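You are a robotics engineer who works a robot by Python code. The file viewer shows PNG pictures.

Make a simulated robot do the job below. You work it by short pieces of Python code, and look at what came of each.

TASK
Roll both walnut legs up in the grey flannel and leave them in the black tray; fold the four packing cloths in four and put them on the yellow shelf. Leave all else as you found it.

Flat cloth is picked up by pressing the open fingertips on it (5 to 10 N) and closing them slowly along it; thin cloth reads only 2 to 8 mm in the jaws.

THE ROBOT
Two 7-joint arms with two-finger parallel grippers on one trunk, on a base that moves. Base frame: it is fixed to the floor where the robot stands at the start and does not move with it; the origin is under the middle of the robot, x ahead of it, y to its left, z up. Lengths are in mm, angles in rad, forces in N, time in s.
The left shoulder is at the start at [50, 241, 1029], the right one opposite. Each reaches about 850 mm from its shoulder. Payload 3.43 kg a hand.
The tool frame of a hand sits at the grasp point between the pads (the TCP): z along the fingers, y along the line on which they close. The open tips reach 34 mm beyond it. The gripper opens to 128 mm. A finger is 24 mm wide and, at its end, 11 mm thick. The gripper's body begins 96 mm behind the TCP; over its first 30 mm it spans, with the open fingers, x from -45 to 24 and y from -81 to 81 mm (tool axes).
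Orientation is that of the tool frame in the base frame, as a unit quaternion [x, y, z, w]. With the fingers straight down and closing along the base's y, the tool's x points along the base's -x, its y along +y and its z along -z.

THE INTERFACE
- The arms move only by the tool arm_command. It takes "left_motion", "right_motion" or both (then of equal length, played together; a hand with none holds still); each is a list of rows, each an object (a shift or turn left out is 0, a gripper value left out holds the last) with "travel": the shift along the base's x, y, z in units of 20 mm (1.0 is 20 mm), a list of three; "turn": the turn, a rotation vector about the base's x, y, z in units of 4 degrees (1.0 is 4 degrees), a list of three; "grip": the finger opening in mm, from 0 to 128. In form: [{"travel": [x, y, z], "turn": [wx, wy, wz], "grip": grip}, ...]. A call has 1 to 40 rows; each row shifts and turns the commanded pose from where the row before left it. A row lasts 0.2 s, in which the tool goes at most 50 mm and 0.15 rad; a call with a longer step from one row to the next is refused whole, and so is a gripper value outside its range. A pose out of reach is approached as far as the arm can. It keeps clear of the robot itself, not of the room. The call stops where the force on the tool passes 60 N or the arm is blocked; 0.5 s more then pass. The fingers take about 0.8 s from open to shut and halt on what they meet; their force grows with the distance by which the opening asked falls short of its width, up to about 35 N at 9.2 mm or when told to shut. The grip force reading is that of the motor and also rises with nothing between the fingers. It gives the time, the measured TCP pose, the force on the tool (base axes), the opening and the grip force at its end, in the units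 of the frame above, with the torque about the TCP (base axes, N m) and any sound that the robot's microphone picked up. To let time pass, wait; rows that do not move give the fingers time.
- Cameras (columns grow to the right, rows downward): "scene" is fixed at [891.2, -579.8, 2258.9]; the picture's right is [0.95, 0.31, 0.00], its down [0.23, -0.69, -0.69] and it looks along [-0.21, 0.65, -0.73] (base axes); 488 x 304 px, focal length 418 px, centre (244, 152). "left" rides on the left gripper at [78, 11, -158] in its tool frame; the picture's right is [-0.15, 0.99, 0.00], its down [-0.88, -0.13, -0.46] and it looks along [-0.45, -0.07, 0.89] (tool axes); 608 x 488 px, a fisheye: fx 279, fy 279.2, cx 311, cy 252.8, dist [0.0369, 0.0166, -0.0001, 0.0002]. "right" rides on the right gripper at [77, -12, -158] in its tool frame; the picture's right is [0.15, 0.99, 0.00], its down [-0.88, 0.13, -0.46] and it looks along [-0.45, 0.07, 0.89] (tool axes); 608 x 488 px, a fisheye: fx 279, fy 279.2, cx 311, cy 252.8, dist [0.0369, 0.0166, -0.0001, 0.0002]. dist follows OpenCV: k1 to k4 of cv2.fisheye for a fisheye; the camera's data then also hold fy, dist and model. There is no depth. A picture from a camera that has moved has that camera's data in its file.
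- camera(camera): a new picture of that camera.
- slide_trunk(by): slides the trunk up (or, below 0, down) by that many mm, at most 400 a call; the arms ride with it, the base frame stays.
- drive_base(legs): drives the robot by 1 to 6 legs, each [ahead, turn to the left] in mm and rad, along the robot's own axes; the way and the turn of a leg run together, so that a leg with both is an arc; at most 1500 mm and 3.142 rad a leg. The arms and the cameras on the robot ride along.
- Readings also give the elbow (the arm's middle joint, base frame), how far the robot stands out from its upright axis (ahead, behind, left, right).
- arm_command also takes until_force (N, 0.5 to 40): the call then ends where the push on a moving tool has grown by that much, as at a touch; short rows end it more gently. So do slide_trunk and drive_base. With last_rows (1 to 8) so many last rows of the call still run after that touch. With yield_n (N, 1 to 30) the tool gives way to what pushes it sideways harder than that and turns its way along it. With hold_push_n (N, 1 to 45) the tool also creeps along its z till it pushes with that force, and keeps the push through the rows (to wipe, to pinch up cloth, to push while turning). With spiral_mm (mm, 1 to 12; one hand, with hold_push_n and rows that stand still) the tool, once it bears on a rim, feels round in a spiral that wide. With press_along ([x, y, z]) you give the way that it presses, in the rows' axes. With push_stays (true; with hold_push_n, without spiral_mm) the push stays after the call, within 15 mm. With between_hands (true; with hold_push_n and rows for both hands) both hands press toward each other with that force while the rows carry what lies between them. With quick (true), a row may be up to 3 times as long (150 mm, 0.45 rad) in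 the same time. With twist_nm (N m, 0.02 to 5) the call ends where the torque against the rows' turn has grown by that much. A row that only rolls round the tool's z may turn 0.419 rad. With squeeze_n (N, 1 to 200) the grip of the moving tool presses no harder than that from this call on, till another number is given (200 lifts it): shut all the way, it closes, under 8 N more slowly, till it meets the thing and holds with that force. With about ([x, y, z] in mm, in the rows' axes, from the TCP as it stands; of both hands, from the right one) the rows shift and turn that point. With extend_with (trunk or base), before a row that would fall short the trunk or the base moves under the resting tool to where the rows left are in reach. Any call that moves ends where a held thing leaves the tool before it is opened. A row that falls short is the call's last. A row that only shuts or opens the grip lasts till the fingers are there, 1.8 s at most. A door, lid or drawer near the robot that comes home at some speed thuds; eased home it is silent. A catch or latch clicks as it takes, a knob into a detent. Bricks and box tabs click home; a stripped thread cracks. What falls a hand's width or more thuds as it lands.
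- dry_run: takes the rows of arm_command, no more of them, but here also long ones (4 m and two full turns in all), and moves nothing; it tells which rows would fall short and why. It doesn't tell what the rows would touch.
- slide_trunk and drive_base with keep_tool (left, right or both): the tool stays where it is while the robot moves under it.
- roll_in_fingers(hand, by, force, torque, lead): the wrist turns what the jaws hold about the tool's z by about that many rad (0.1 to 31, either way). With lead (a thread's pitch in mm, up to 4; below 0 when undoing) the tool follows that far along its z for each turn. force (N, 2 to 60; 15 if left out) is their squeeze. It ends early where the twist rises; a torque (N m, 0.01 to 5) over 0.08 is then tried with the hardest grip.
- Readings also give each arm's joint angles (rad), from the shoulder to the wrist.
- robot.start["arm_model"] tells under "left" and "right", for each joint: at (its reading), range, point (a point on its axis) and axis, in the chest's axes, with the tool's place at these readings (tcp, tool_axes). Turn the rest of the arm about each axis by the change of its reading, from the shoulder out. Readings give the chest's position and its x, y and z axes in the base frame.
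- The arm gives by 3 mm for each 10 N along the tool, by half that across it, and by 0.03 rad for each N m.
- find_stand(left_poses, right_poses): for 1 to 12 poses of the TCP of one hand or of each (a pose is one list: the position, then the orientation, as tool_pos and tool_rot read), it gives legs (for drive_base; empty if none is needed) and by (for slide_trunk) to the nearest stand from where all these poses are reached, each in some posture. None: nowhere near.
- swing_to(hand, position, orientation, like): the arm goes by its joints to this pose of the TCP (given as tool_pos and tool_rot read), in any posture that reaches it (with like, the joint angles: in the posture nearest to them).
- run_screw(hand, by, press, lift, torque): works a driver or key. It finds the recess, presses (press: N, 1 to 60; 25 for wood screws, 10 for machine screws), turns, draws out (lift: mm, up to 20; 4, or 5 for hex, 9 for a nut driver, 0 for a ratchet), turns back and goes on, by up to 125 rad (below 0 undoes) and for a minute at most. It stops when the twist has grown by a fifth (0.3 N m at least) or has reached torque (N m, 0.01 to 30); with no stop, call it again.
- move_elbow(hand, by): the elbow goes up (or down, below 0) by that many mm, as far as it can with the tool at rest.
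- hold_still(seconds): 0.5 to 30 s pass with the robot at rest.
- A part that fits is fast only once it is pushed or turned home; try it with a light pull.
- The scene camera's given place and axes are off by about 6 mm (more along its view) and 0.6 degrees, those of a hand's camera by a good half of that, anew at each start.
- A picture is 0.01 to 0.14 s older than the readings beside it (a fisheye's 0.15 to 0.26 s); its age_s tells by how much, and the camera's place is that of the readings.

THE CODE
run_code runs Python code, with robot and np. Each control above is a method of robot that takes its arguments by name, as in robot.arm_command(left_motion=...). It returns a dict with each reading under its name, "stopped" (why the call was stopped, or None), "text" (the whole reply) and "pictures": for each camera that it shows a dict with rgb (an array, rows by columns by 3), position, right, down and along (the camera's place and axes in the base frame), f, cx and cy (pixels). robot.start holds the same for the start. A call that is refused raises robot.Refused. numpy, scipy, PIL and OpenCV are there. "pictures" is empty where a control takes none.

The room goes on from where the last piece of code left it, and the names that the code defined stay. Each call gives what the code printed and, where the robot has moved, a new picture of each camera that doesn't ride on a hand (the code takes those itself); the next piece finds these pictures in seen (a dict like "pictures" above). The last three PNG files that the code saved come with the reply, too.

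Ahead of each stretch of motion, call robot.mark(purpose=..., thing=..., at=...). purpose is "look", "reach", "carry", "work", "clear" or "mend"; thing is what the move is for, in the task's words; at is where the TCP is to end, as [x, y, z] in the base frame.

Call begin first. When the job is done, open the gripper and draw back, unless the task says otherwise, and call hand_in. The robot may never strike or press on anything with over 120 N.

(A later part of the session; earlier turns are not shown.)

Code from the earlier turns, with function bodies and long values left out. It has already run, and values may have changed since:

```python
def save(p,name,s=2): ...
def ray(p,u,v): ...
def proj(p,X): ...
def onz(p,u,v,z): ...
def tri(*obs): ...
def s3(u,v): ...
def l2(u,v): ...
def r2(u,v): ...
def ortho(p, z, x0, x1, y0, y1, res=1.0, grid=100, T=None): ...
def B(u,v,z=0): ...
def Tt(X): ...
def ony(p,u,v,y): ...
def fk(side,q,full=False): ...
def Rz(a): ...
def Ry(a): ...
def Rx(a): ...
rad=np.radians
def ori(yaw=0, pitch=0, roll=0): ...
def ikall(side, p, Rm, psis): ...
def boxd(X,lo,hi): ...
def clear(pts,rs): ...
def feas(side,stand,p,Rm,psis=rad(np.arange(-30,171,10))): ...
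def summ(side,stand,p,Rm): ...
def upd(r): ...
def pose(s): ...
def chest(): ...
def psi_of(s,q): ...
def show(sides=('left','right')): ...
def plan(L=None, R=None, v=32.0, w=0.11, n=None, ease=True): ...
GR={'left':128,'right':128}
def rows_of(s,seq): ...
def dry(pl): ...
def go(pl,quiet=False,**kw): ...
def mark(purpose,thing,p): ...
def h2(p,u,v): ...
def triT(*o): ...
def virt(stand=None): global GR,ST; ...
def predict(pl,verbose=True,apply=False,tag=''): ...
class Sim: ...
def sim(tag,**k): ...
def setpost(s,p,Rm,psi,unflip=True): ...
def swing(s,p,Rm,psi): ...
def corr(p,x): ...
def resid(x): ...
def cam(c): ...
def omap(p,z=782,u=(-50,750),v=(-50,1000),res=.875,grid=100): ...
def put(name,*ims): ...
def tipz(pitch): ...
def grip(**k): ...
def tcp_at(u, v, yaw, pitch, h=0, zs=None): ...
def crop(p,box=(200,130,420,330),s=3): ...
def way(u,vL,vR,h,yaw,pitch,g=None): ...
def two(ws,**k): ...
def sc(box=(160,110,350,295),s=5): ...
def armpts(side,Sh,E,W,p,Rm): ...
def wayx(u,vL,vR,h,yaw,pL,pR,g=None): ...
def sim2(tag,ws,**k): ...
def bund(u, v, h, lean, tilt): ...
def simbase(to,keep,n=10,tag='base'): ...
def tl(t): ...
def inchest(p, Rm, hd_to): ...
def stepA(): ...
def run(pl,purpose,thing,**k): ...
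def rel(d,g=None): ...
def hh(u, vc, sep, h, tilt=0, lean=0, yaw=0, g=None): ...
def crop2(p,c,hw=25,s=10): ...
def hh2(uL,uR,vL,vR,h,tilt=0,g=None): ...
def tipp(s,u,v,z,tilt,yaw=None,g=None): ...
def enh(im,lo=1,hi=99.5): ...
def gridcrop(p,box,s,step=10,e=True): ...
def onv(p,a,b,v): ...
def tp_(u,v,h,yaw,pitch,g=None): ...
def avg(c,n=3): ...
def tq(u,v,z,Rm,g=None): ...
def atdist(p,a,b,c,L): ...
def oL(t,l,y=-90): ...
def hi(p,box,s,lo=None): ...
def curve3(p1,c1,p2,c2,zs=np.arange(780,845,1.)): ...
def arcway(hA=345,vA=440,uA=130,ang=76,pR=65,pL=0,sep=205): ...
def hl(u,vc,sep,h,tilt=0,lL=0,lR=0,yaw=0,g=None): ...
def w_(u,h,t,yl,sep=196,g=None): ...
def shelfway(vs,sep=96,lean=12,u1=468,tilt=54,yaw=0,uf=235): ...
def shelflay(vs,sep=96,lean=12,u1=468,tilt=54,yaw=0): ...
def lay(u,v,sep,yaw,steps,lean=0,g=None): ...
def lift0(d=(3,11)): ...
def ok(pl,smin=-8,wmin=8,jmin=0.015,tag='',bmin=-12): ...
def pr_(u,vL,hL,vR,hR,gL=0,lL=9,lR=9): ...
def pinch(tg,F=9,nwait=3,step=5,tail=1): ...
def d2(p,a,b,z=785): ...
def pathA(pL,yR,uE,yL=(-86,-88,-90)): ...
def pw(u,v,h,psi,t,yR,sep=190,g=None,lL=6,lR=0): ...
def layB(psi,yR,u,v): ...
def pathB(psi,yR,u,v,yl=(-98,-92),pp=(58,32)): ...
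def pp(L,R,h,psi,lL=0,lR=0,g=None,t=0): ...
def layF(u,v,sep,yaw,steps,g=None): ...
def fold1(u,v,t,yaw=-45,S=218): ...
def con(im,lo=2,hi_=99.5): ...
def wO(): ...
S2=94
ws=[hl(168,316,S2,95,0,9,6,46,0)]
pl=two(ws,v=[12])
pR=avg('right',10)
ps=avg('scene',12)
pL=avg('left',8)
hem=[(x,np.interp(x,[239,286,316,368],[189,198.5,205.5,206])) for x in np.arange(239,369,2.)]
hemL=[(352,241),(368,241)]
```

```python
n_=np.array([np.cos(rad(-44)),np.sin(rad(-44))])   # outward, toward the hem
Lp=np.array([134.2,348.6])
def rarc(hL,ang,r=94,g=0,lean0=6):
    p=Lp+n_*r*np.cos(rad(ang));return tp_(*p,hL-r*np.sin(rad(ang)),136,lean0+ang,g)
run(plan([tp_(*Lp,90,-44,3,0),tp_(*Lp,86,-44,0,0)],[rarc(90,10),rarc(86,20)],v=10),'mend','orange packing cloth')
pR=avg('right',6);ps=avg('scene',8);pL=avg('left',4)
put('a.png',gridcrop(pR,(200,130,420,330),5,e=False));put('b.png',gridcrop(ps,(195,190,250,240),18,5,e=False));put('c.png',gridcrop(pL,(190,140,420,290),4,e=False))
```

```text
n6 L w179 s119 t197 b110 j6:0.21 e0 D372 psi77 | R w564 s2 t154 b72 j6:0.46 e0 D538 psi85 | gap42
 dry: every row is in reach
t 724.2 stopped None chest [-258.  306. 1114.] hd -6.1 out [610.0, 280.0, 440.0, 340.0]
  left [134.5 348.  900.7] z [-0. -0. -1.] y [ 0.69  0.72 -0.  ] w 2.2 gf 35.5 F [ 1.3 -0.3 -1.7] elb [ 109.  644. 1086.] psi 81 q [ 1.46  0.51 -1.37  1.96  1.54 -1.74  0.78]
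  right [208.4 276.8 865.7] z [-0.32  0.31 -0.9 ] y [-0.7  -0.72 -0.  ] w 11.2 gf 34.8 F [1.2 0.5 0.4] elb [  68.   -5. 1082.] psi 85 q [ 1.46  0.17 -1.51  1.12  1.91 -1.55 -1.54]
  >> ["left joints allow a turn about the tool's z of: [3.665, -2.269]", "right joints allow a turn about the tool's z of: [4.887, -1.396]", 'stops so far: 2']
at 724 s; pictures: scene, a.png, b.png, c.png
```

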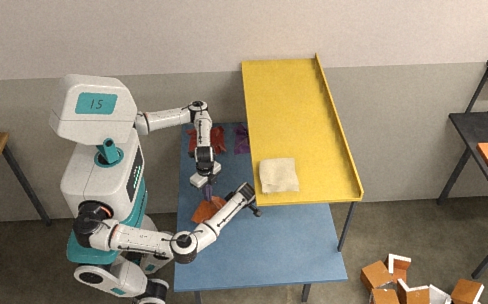

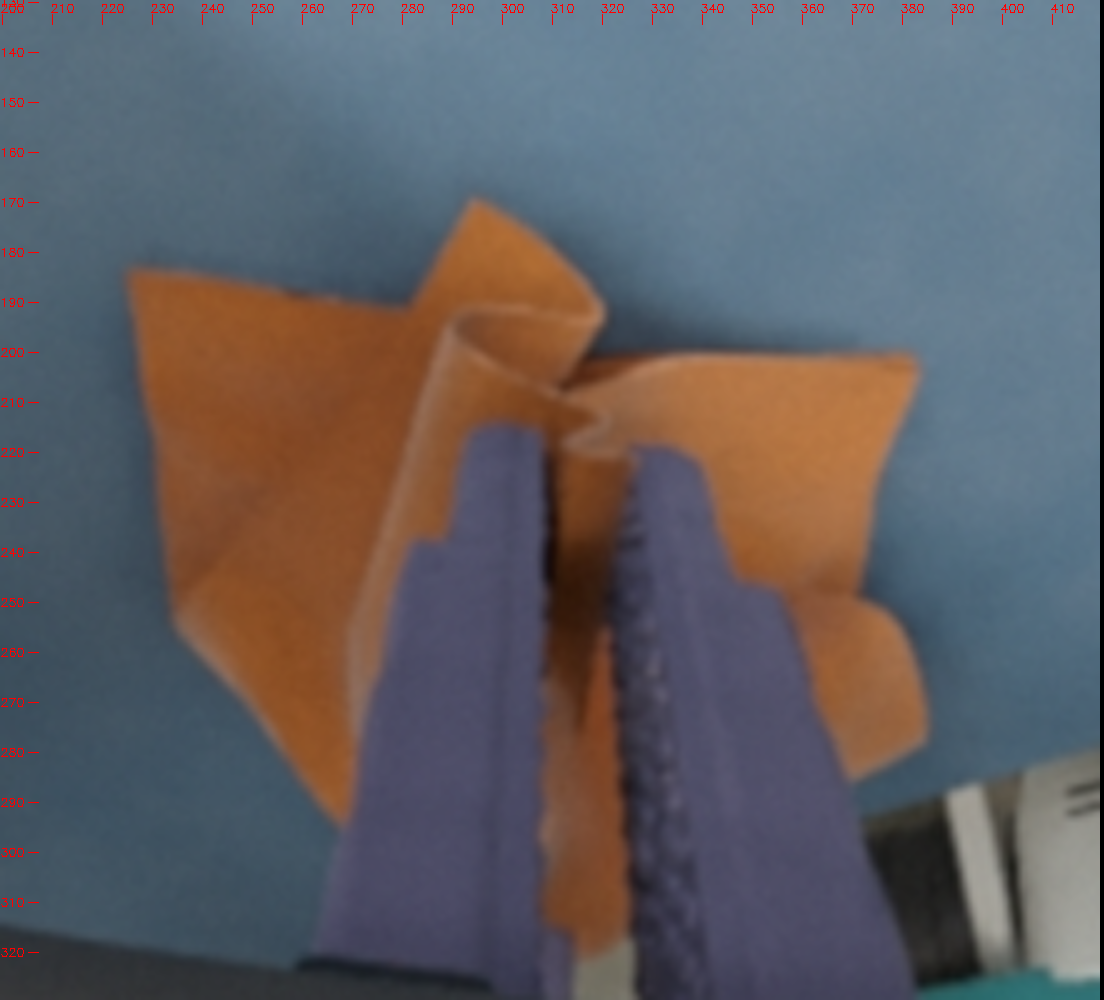

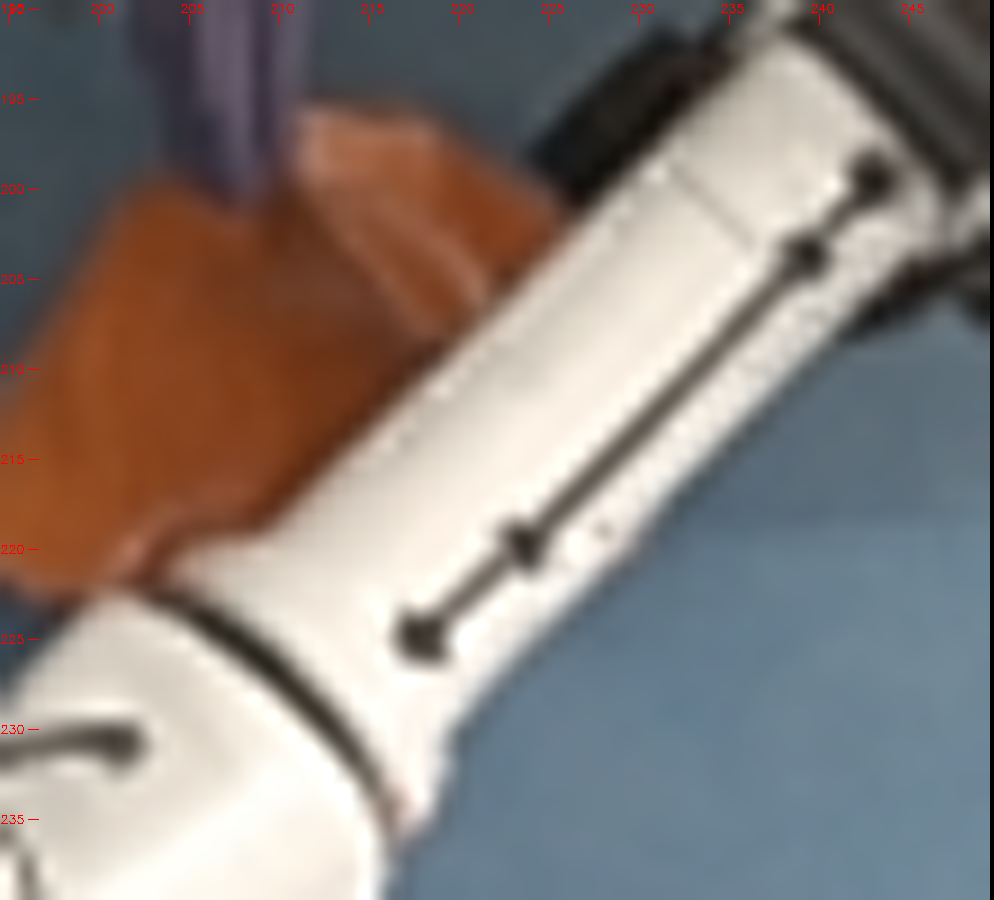

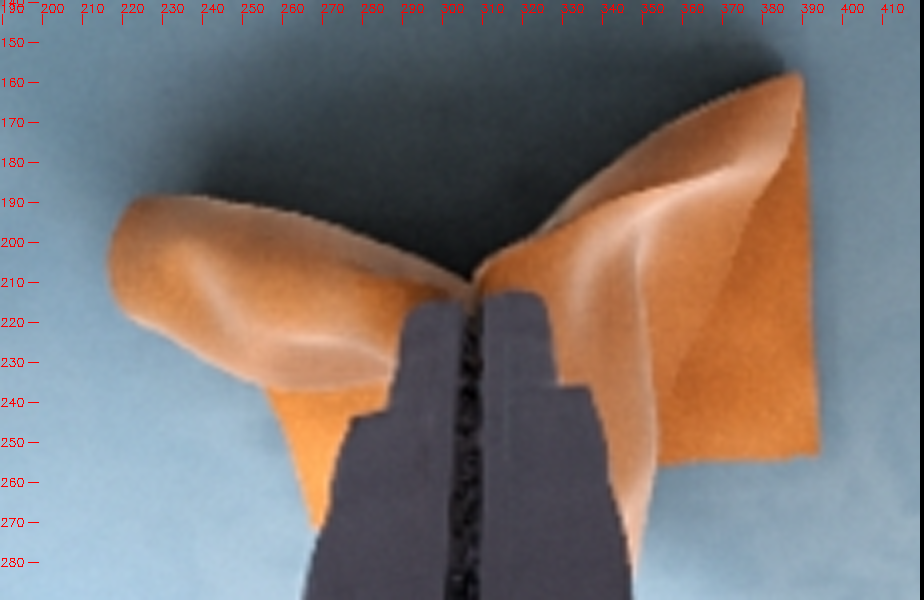

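```python
mark('mend','orange packing cloth',pose('left')[0])
L=[tp_(*Lp,88,-44,0,26),tp_(130,370,135,-55,6,26),tp_(150,470,150,-80,8,38),tp_(190,520,130,-100,10,38),tp_(200,530,125,-105,10,38),tp_(200,530,125,-105,10,38)]
R=[rarc(86,20),rarc(92,14),tp_(180,303,100,134,8,0),tp_(140,345,125,125,0,0),tp_(95,392,100,118,-6,0),tp_(66,420,50,115,-8,0)]
pl=plan(L,R,v=[4,16,26,22,20,16])
pl['left']=[(*pose('left'),26)]*2+pl['left'];pl['right']=[(*pose('right'),0)]*2+pl['right']
run(pl,'mend','orange packing cloth')
pR=avg('right',3);ps=avg('scene',3);pL=avg('left',3)
put('a.png',pL['rgb'],pR['rgb']);put('b.png',omap(pR,783,(0,320),(180,500),.5,50),omap(pL,783,(0,320),(180,500),.5,50))
```

```text
n23 L w61 s41 t196 b114 j6:0.26 e0 D401 psi77 | R w409 s-1 t154 b3 j2:0.04 e0 D538 psi104 | gap48
 dry: right hand would fall short: row 21, 22, 23 (row 21: the arm would meet the robot's body; short by 12.0 mm and 0.017 rad; no clear posture reaches the last pose from here; it does with the tool turned by [0.192, -0.175, 0.035] rad about the base axes; with extend_with the robot looks for a place from which the rows are in reach)
  NOT RUN
Traceback (most recent call last):
  File "code233", line 6, in <module>
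    run(pl,'mend','orange packing cloth')
    ~~~^^^^^^^^^^^^^^^^^^^^^^^^^^^^^^^^^^
  File "code56", line 13, in run
    if not ok(pl,**kw):raise SystemExit('plan refused')
                       ^^^^^^^^^^^^^^^^^^^^^^^^^^^^^^^^
SystemExit: plan refused
at 724 s; pictures: scene
```

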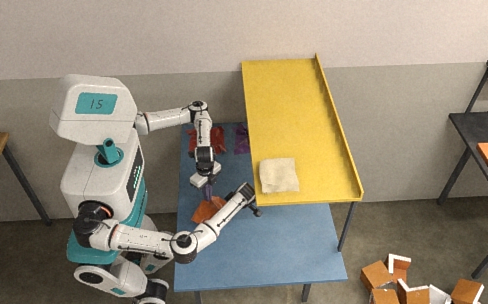

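```python
R=[rarc(86,20),rarc(92,12),tp_(176,305,100,132,10,0),tp_(140,345,125,122,10,0),tp_(100,388,100,112,14,0),tp_(76,412,52,108,18,0)]
pl=plan(L,R,v=[4,16,26,22,20,16])
pl['left']=[(*pose('left'),26)]*2+pl['left'];pl['right']=[(*pose('right'),0)]*2+pl['right']
run(pl,'mend','orange packing cloth')
pR=avg('right',3);ps=avg('scene',3);pL=avg('left',3)
put('a.png',pL['rgb'],pR['rgb']);put('b.png',omap(pR,783,(0,320),(180,500),.5,50),omap(pL,783,(0,320),(180,500),.5,50))
```

```text
n22 L w61 s41 t196 b114 j6:0.26 e0 D401 psi77 | R w485 s1 t154 b58 j2:0.44 e0 D538 psi92 | gap69
 dry: every row is in reach
t 729.3 stopped None chest [-258.  306. 1115.] hd -6.1 out [500.0, 280.0, 570.0, 300.0]
  left [201.2 536.4 939.3] z [-0.04 -0.17 -0.98] y [ 0.97 -0.26  0.  ] w 38.2 gf 0.1 F [ 1.9  1.5 -0.7] elb [   8.  784. 1093.] psi 77 q [ 1.39  1.07 -1.16  1.85  1.7  -1.73 -0.93]
  right [ 78.6 402.3 865.2] z [-0.09  0.29 -0.95] y [-0.95 -0.31  0.  ] w 11.2 gf 34.4 F [ 1.1  0.1 -0.1] elb [  75.   34. 1108.] psi 92 q [ 1.55  0.04 -1.63  1.7   1.65 -1.21 -0.35]
  >> ["left joints allow a turn about the tool's z of: [2.094, -3.84]", "right joints allow a turn about the tool's z of: [3.84, -2.618]", 'stops so far: 2']
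at 729 s; pictures: scene, a.png, b.png
```

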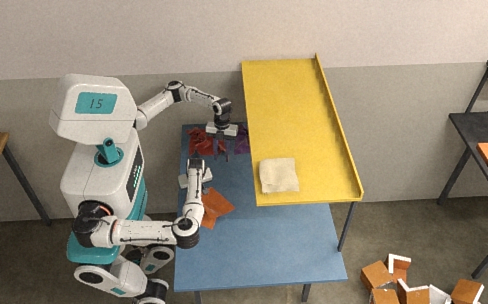

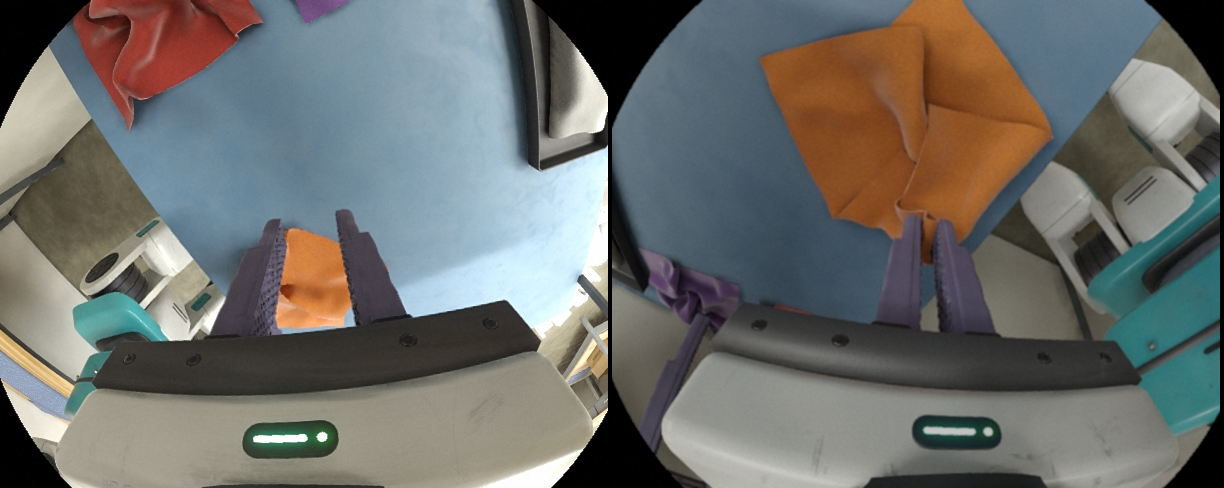

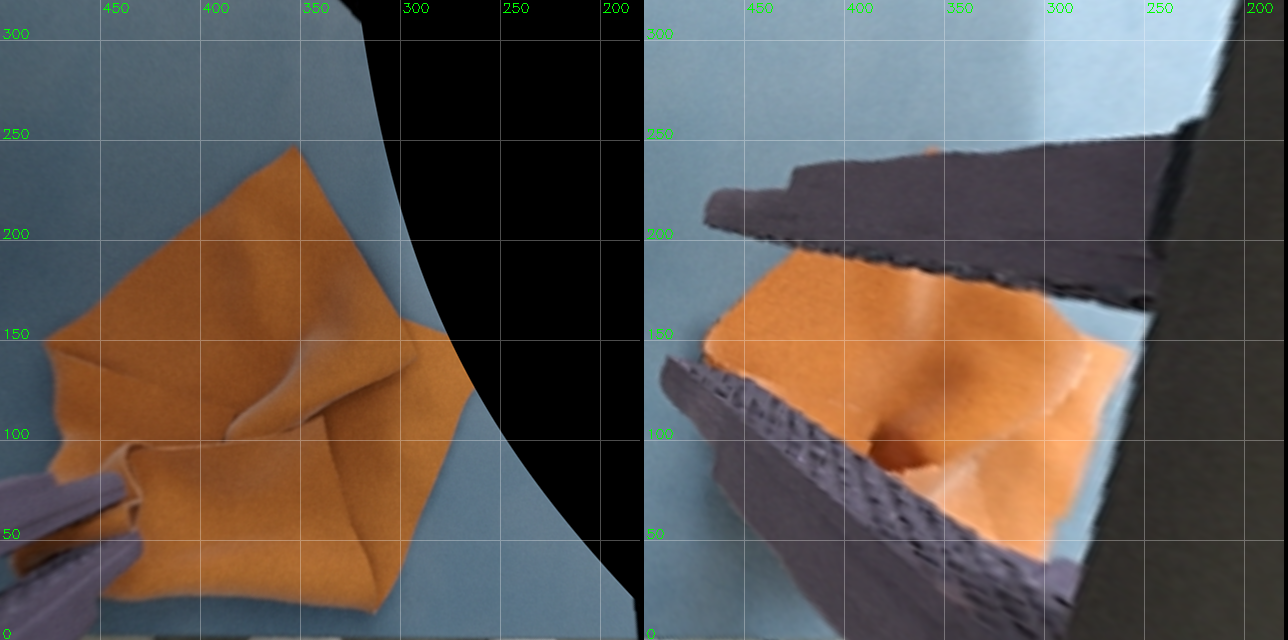

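```python
R=[tp_(76,412,50,108,18,30),tp_(82,395,80,100,16,30),tp_(118,315,80,62,10,38),tp_(136,280,52,50,8,38)]
L=[tp_(200,530,125,-105,10,38),tp_(204,500,115,-110,10,38),tp_(214,410,80,-126,10,38),tp_(220,365,52,-132,9,38)]
pl=plan(L,R,v=[4,18,24,16])
pl['right']=[(*pose('right'),30)]*2+pl['right'];pl['left']=[(*pose('left'),38)]*2+pl['left']
run(pl,'mend','orange packing cloth')
pR=avg('right',3);ps=avg('scene',3);pL=avg('left',3)
put('a.png',pL['rgb'],pR['rgb']);put('b.png',omap(pL,782.5,(150,280),(290,420),.22,10),omap(pR,782.5,(70,200),(220,350),.22,10))
```

```text
n16 L w61 s12 t163 b117 j6:0.27 e0 D455 psi76 | R w485 s145 t157 b59 j2:0.45 e0 D433 psi100 | gap71
 dry: every row is in reach
t 733.3 stopped None chest [-258.  306. 1112.] hd -6.1 out [570.0, 280.0, 450.0, 370.0]
  left [222.9 368.5 866.3] z [-0.11 -0.11 -0.99] y [ 0.74 -0.67 -0.  ] w 38.2 gf 0.0 F [ 1.3 -0.5 -0.5] elb [ 101.  653. 1057.] psi 76 q [ 1.35  0.54 -1.31  1.6   1.53 -1.67 -1.17]
  right [133.8 276.2 866. ] z [ 0.09  0.11 -0.99] y [-0.77  0.64 -0.  ] w 38.2 gf 0.0 F [-0.5  0.9 -1.2] elb [  57.  -41. 1150.] psi 101 q [ 1.71  0.29 -1.75  1.87  1.57 -1.28  0.59]
  >> ["left joints allow a turn about the tool's z of: [1.745, -4.189]", "right joints allow a turn about the tool's z of: [2.443, -3.491]", 'stops so far: 2']
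at 733 s; pictures: scene, a.png, b.png
```

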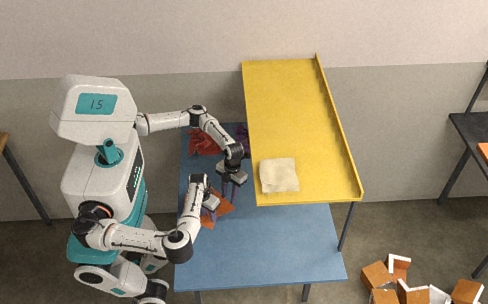

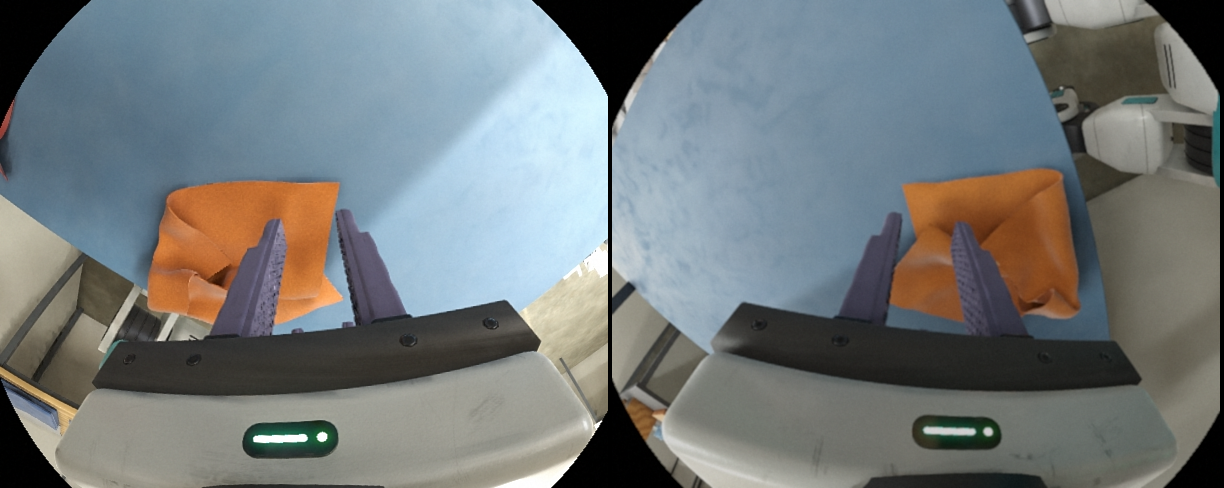

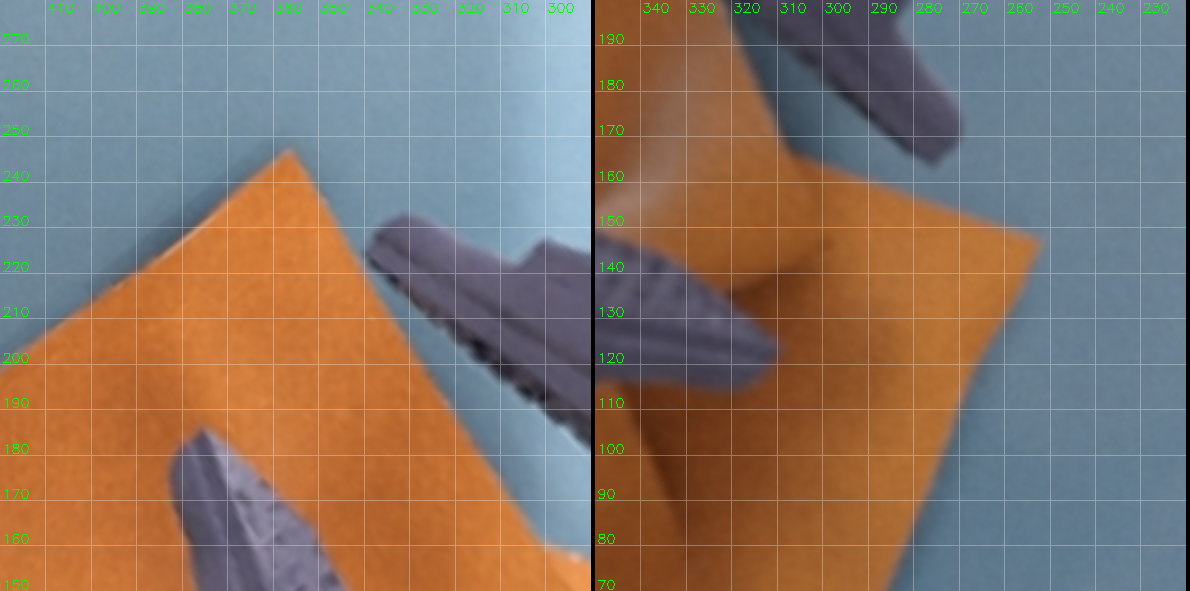

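```python
Lp,Rp=(217.4,368.7),(128.3,277.6)
run(plan([tp_(*Lp,26,-144,6,39),tp_(*Lp,10,-145,5,39)],[tp_(*Rp,26,67,6,39),tp_(*Rp,10,68,5,39)],v=[14,9]),'mend','orange packing cloth',quiet=True)
pinch({'left':tp_(*Lp,2,-145,5)[0],'right':tp_(*Rp,2,68,5)[0]},F=10)
pL=cam('left');pR=cam('right')
put('a.png',crop(pL,(170,120,470,340),2),crop(pR,(170,120,470,340),2))
```

```text
n6 L w192 s20 t121 b114 j6:0.34 e0 D455 psi78 | R w575 s145 t121 b85 j4:0.65 e0 D407 psi101 | gap32
 dry: every row is in reach
t 743.7 stopped None chest [-260.  306. 1113.] hd -6.1 out [570.0, 280.0, 440.0, 360.0]
  left [219.6 370.  816.4] z [-0.06 -0.05 -1.  ] y [ 0.57 -0.82  0.01] w 2.2 gf 34.7 F [0.3 1.1 9.8] elb [  98.  649. 1038.] psi 78 q [ 1.28  0.52 -1.37  1.61  1.41 -1.61 -1.37]
  right [126.9 276.1 816.6] z [ 0.03  0.08 -1.  ] y [-0.92  0.38  0.  ] w 0.0 gf 2.8 F [ 0.3 -0.  10.6] elb [  63.  -30. 1121.] psi 100 q [ 1.61  0.25 -1.81  1.8   1.54 -1.25  0.27]
  >> ["left joints allow a turn about the tool's z of: [1.571, -4.538]", "right joints allow a turn about the tool's z of: [2.793, -3.142]", 'stops so far: 2']
at 744 s; pictures: scene, a.png
```

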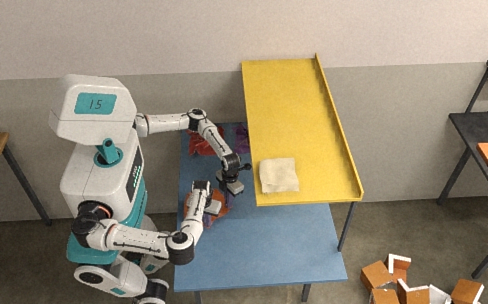

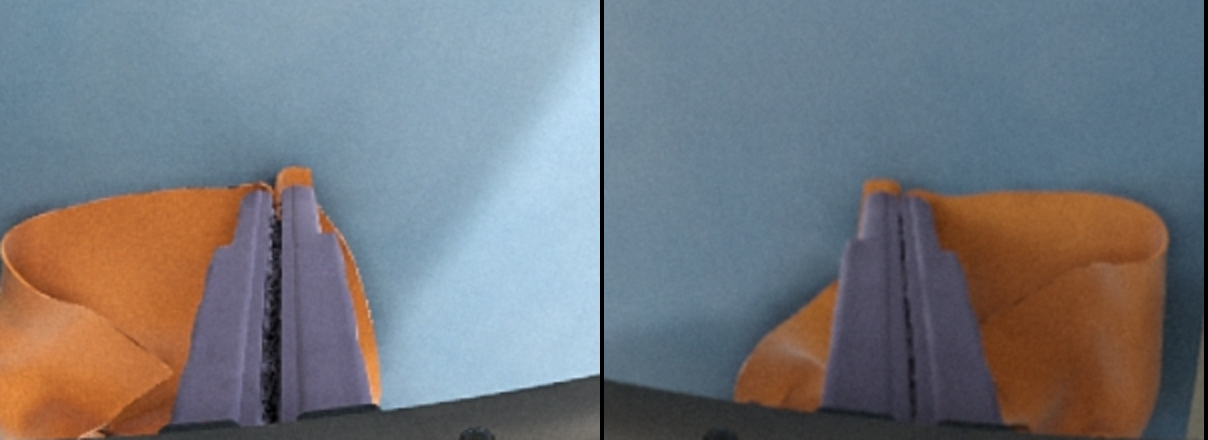

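```python
pR=avg('right',8);upd(robot.hold_still(seconds=0.5));show(('right',))
put('a.png',crop(pR,(270,185,370,285),9))
```

```text
t 744.2 stopped None chest [-260.  306. 1113.] hd -6.1 out [570.0, 280.0, 440.0, 360.0]
  right [127.  276.1 816.6] z [ 0.03  0.08 -1.  ] y [-0.92  0.38  0.  ] w 0.0 gf 2.7 F [ 0.4 -0.2 10.5] elb [  63.  -30. 1121.] psi 100 q [ 1.61  0.25 -1.81  1.8   1.54 -1.25  0.27]
  >> ['stops so far: 2']
at 744 s; pictures: scene, a.png
```

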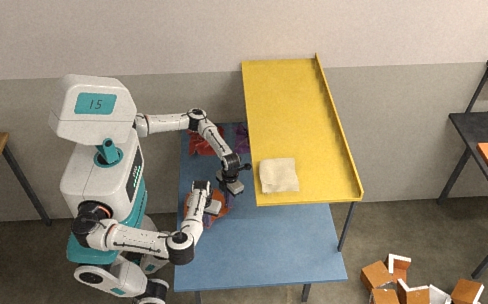

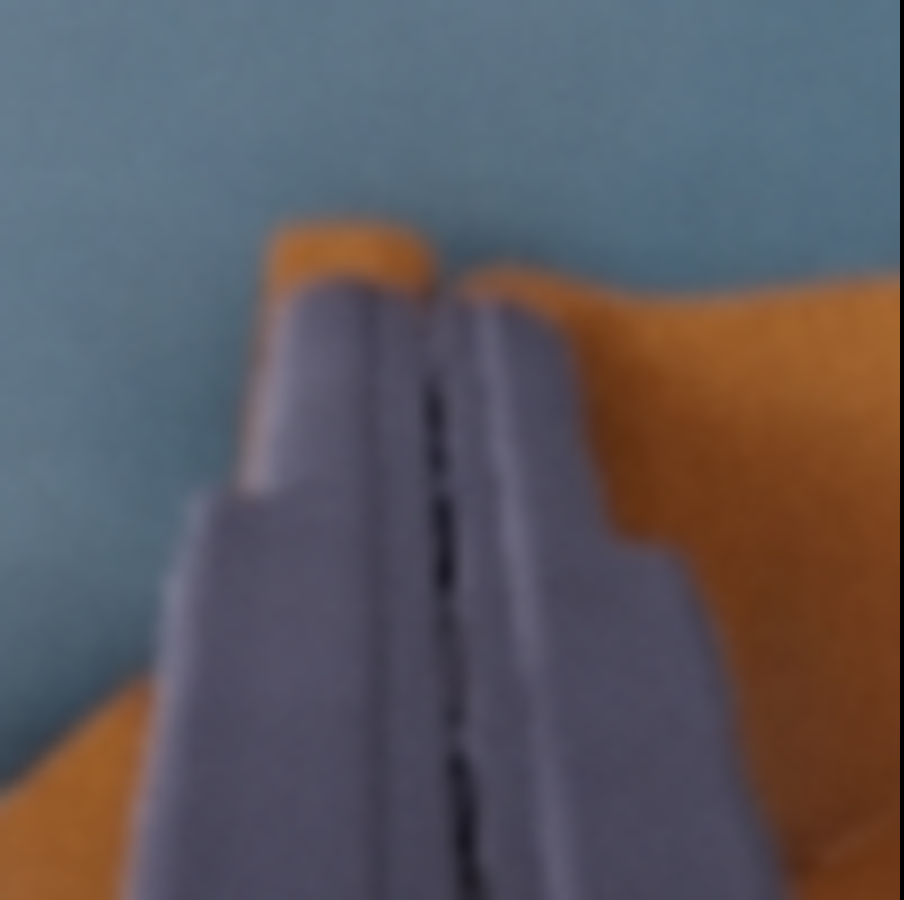

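```python
mark('mend','orange packing cloth',tp_(*Rp,12,68,5)[0])
rows=[{'travel':[0,0,0.07],'grip':12},{'grip':22},{'grip':32},{'grip':42},{},{'travel':[0,0,0.5]}]
upd(robot.arm_command(right_motion=rows));GR['right']=42;show(('right',))
pR=avg('right',4)
put('a.png',crop(pR,(200,140,440,320),3));put('b.png',omap(pR,782.5,(70,200),(220,350),.22,10))
```

```text
t 746.6 stopped None chest [-259.  306. 1113.] hd -6.1 out [570.0, 280.0, 440.0, 360.0]
  right [128.4 274.6 822.8] z [ 0.03  0.08 -1.  ] y [-0.92  0.38  0.01] w 42.5 gf 0.0 F [-0.4 -0.4 -1.4] elb [  63.  -32. 1123.] psi 100 q [ 1.62  0.26 -1.8   1.8   1.55 -1.26  0.26]
  >> ["right joints allow a turn about the tool's z of: [2.793, -3.142]", 'stops so far: 2']
at 747 s; pictures: scene, a.png, b.png
```

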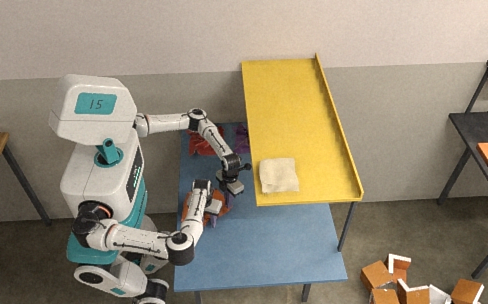

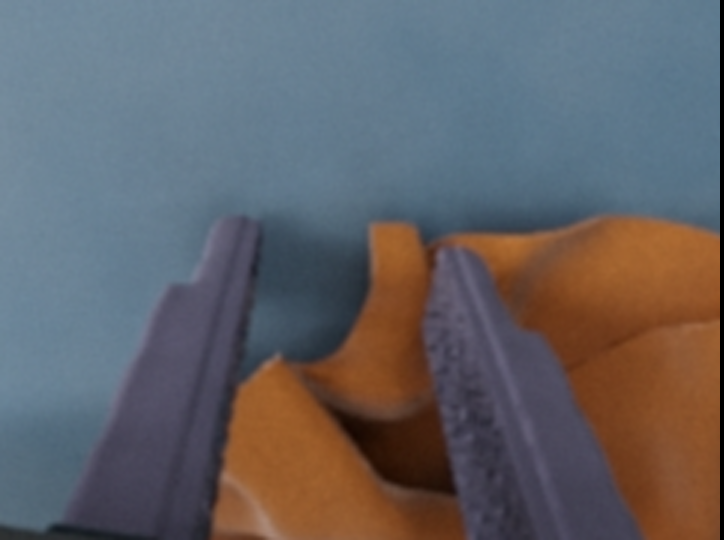

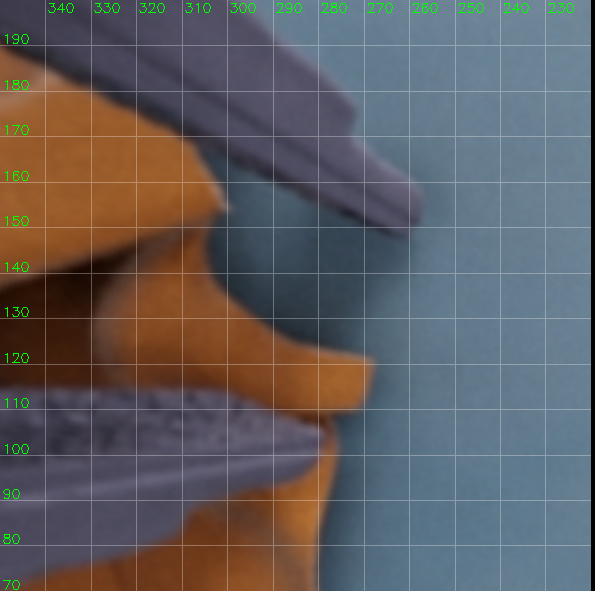

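```python
run(plan(R=[tp_(120,281,36,68,6,42)],v=10),'mend','orange packing cloth',quiet=True)
pR=avg('right',4);pL=avg('left',4)
put('a.png',crop(pR,(220,140,460,320),4));put('b.png',omap(pR,783,(50,180),(220,350),.2,10))
```

```text
n5 R w583 s147 t123 b86 j4:0.65 e0 D408 psi100 | gap32
 dry: every row is in reach
at 748 s; pictures: scene, a.png, b.png
```

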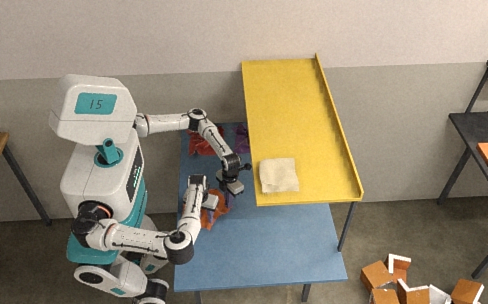

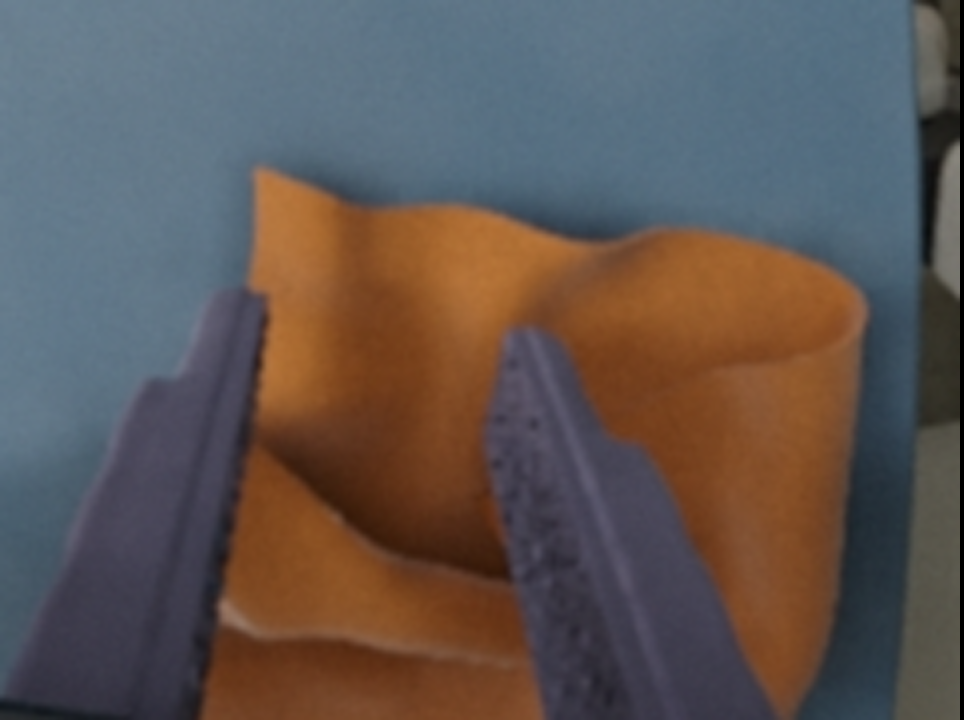

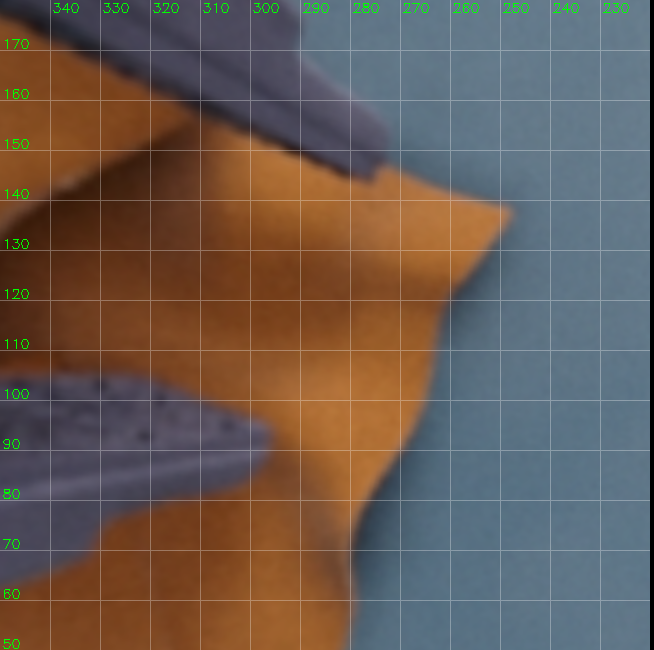

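```python
Rp=(118.5,282.5)
run(plan(R=[tp_(*Rp,13,70,5,42)],v=10),'mend','orange packing cloth',quiet=True)
pinch({'right':tp_(*Rp,2,70,5)[0]},F=10)
pL=cam('left');pR=cam('right')
put('a.png',crop(pL,(170,120,470,340),2),crop(pR,(170,120,470,340),2))
```

```text
n4 R w581 s153 t124 b85 j4:0.65 e0 D402 psi100 | gap34
 dry: every row is in reach
t 763.2 stopped None chest [-260.  306. 1113.] hd -6.1 out [570.0, 280.0, 440.0, 360.0]
  right [117.5 279.9 816.4] z [ 0.03  0.09 -1.  ] y [-0.94  0.34  0.01] w 3.6 gf 5.7 F [-0.4  0.1  9.5] elb [  63.  -30. 1115.] psi 99 q [ 1.59  0.25 -1.79  1.83  1.52 -1.26  0.25]
  >> ["right joints allow a turn about the tool's z of: [2.793, -3.142]", 'stops so far: 2']
at 763 s; pictures: scene, a.png
```

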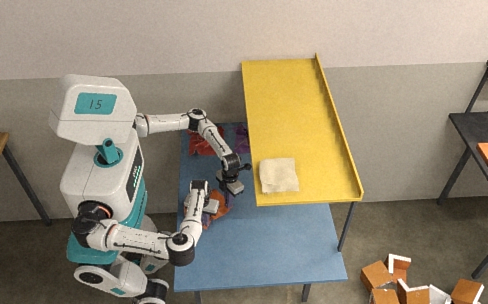

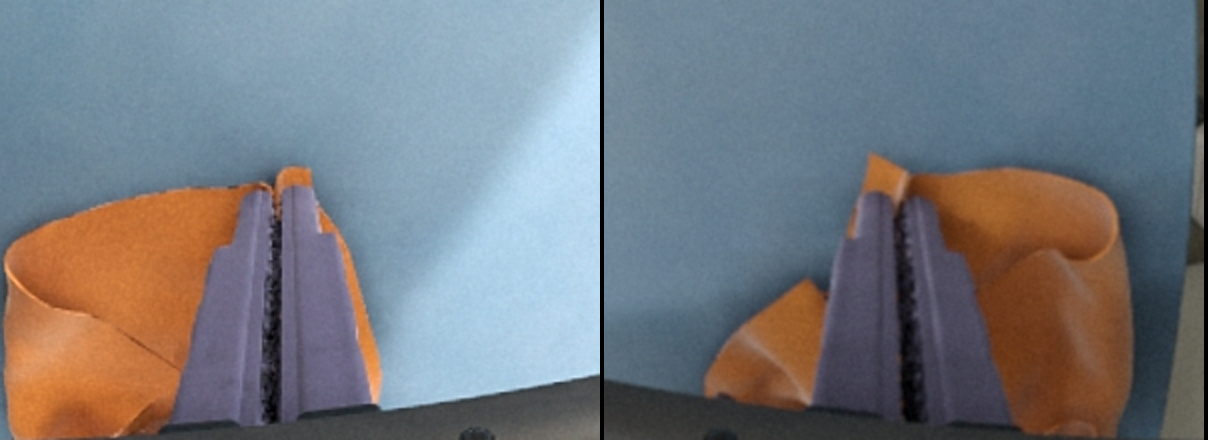

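```python
S=212
ws=lift0()+[hl(166,326,150,60,0,5,5,-44,0),hl(165,328,192,145,8,5,5,-25,0),hl(190,333,S-4,225,20,5,5,-6,0),hl(212,335,S,266,26,5,5,0,0)]
run(two(ws,v=[3,6,14,20,20,18]),'mend','orange packing cloth')
pL=cam('left');pR=cam('right');ps=avg('scene',3)
put('a.png',pL['rgb'],pR['rgb']);put('b.png',crop(ps,(170,140,290,250),8))
```

```text
n20 L w110 s24 t114 b114 j6:0.14 e0 D452 psi75 | R w572 s80 t114 b85 j6:0.47 e0 D404 psi99 | gap33
 dry: every row is in reach
t 767.7 stopped None chest [-258.  306. 1113.] hd -6.1 out [490.0, 280.0, 530.0, 410.0]
  left [ 197.2  443.4 1071.5] z [ 0.43 -0.09 -0.9 ] y [0.9  0.   0.44] w 2.5 gf 34.6 F [ 0.5  0.1 -0.5] elb [  52.  737. 1162.] psi 79 q [ 1.76  0.85 -1.16  2.12  1.54 -1.79 -0.24]
  right [ 197.4  226.  1072.1] z [ 0.44  0.09 -0.89] y [-0.9  -0.   -0.44] w 2.5 gf 35.1 F [-0.7  3.8 -3.3] elb [  15.  -81. 1234.] psi 99 q [ 2.    0.44 -1.49  1.86  1.6  -1.52 -0.25]
  >> ["left joints allow a turn about the tool's z of: [2.618, -3.142]", "right joints allow a turn about the tool's z of: [3.316, -2.618]", 'stops so far: 2']
at 768 s; pictures: scene, a.png, b.png
```

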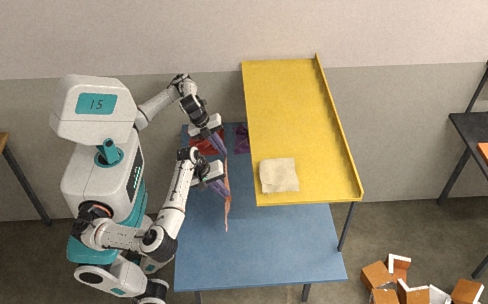

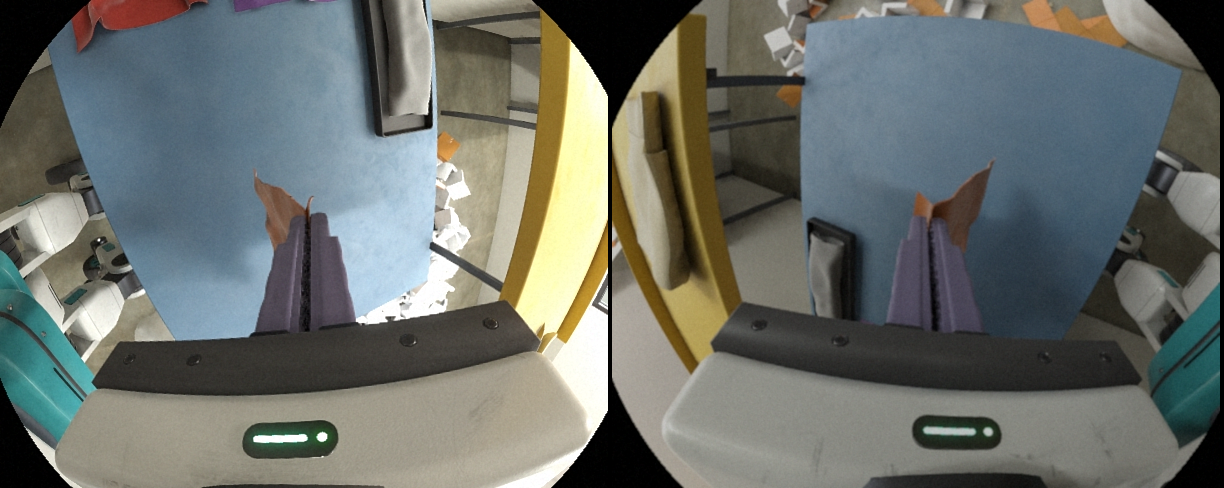

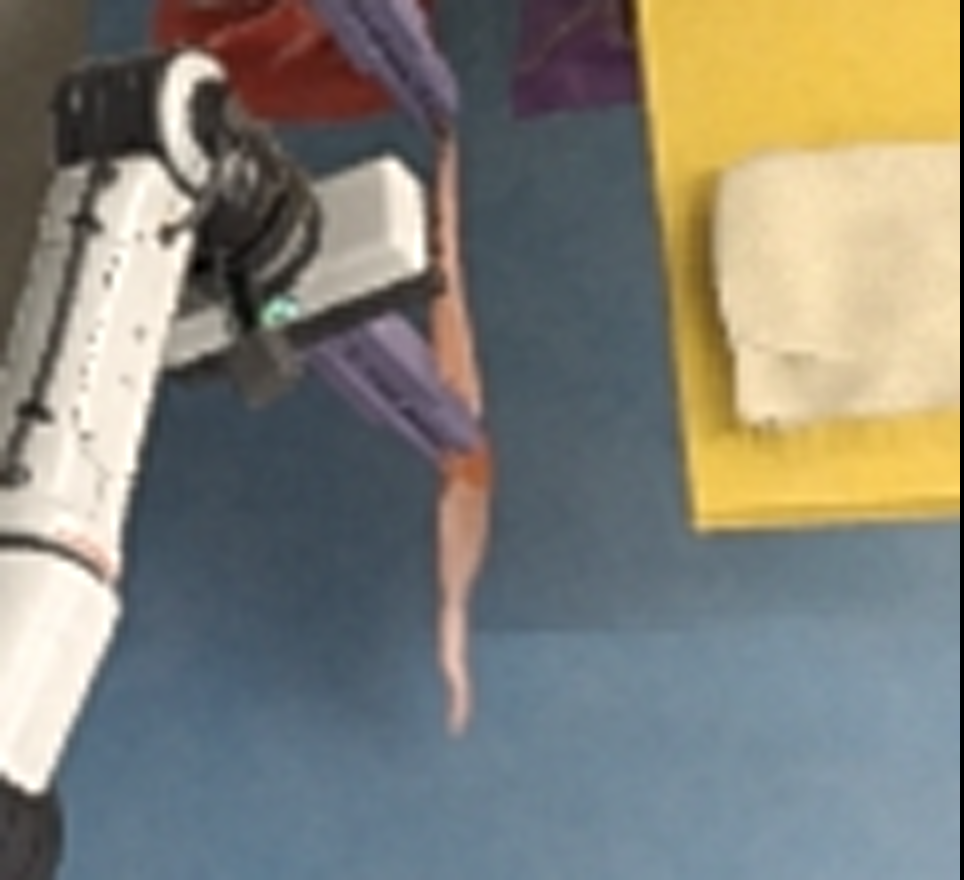

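```python
ws=[hl(288,335,S,236,42,5,5,0,0),hl(282,335,S,196,38,5,5),hl(202,335,S,116,22,4,4),hl(118,335,S,44,6,3,3),hl(82,335,S,16,-2,2,2)]
run(two(ws,v=[20,14,24,24,14]),'mend','orange packing cloth',quiet=True)
ws=[hl(81,335,S,18,-2,2,2,0,24),hl(78,335,S+4,48,-2,2,2,0,24),hl(146,335,224,78,0,4,4,0,40),hl(172,335,224,72,0,4,4,0,40)]
pl=two(ws,v=[8,12,22,16])
for s in pl: pl[s]=[pl[s][0]]*1+pl[s]
run(pl,'reach','orange packing cloth')
pL=avg('left',3);pR=avg('right',3);ps=cam('scene')
put('a.png',pL['rgb'],pR['rgb']);put('b.png',omap(pL,782,(20,340),(340,500),.33,25),omap(pR,782,(20,340),(170,330),.33,25))
```

```text
n20 L w93 s35 t125 b83 j4:0.21 e0 D338 psi84 | R w643 s35 t125 b96 j4:0.49 e0 D402 psi97 | gap127
 dry: every row is in reach
          n11 L w94 s82 t127 b79 j4:0.21 e0 D363 psi82 | R w643 s82 t127 b93 j4:0.49 e0 D431 psi96 | gap127
 dry: every row is in reach
t 777.9 stopped None chest [-258.  306. 1113.] hd -6.1 out [500.0, 280.0, 530.0, 400.0]
  left [172.1 450.8 886.6] z [-0.   -0.07 -1.  ] y [ 1.  0. -0.] w 40.3 gf 0.2 F [ 0.5 -0.3 -0.5] elb [  52.  741. 1084.] psi 82 q [ 1.41  0.87 -1.35  2.    1.54 -1.64 -0.34]
  right [171.7 220.5 887.1] z [-0.    0.07 -1.  ] y [-1. -0.  0.] w 39.6 gf 0.1 F [ 0.4  0.6 -1.3] elb [  48.  -68. 1141.] psi 96 q [ 1.67  0.39 -1.66  1.71  1.68 -1.44 -0.37]
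  >> ["left joints allow a turn about the tool's z of: [2.618, -3.316]", "right joints allow a turn about the tool's z of: [3.84, -2.618]", 'stops so far: 2']
at 778 s; pictures: scene, a.png, b.png
```

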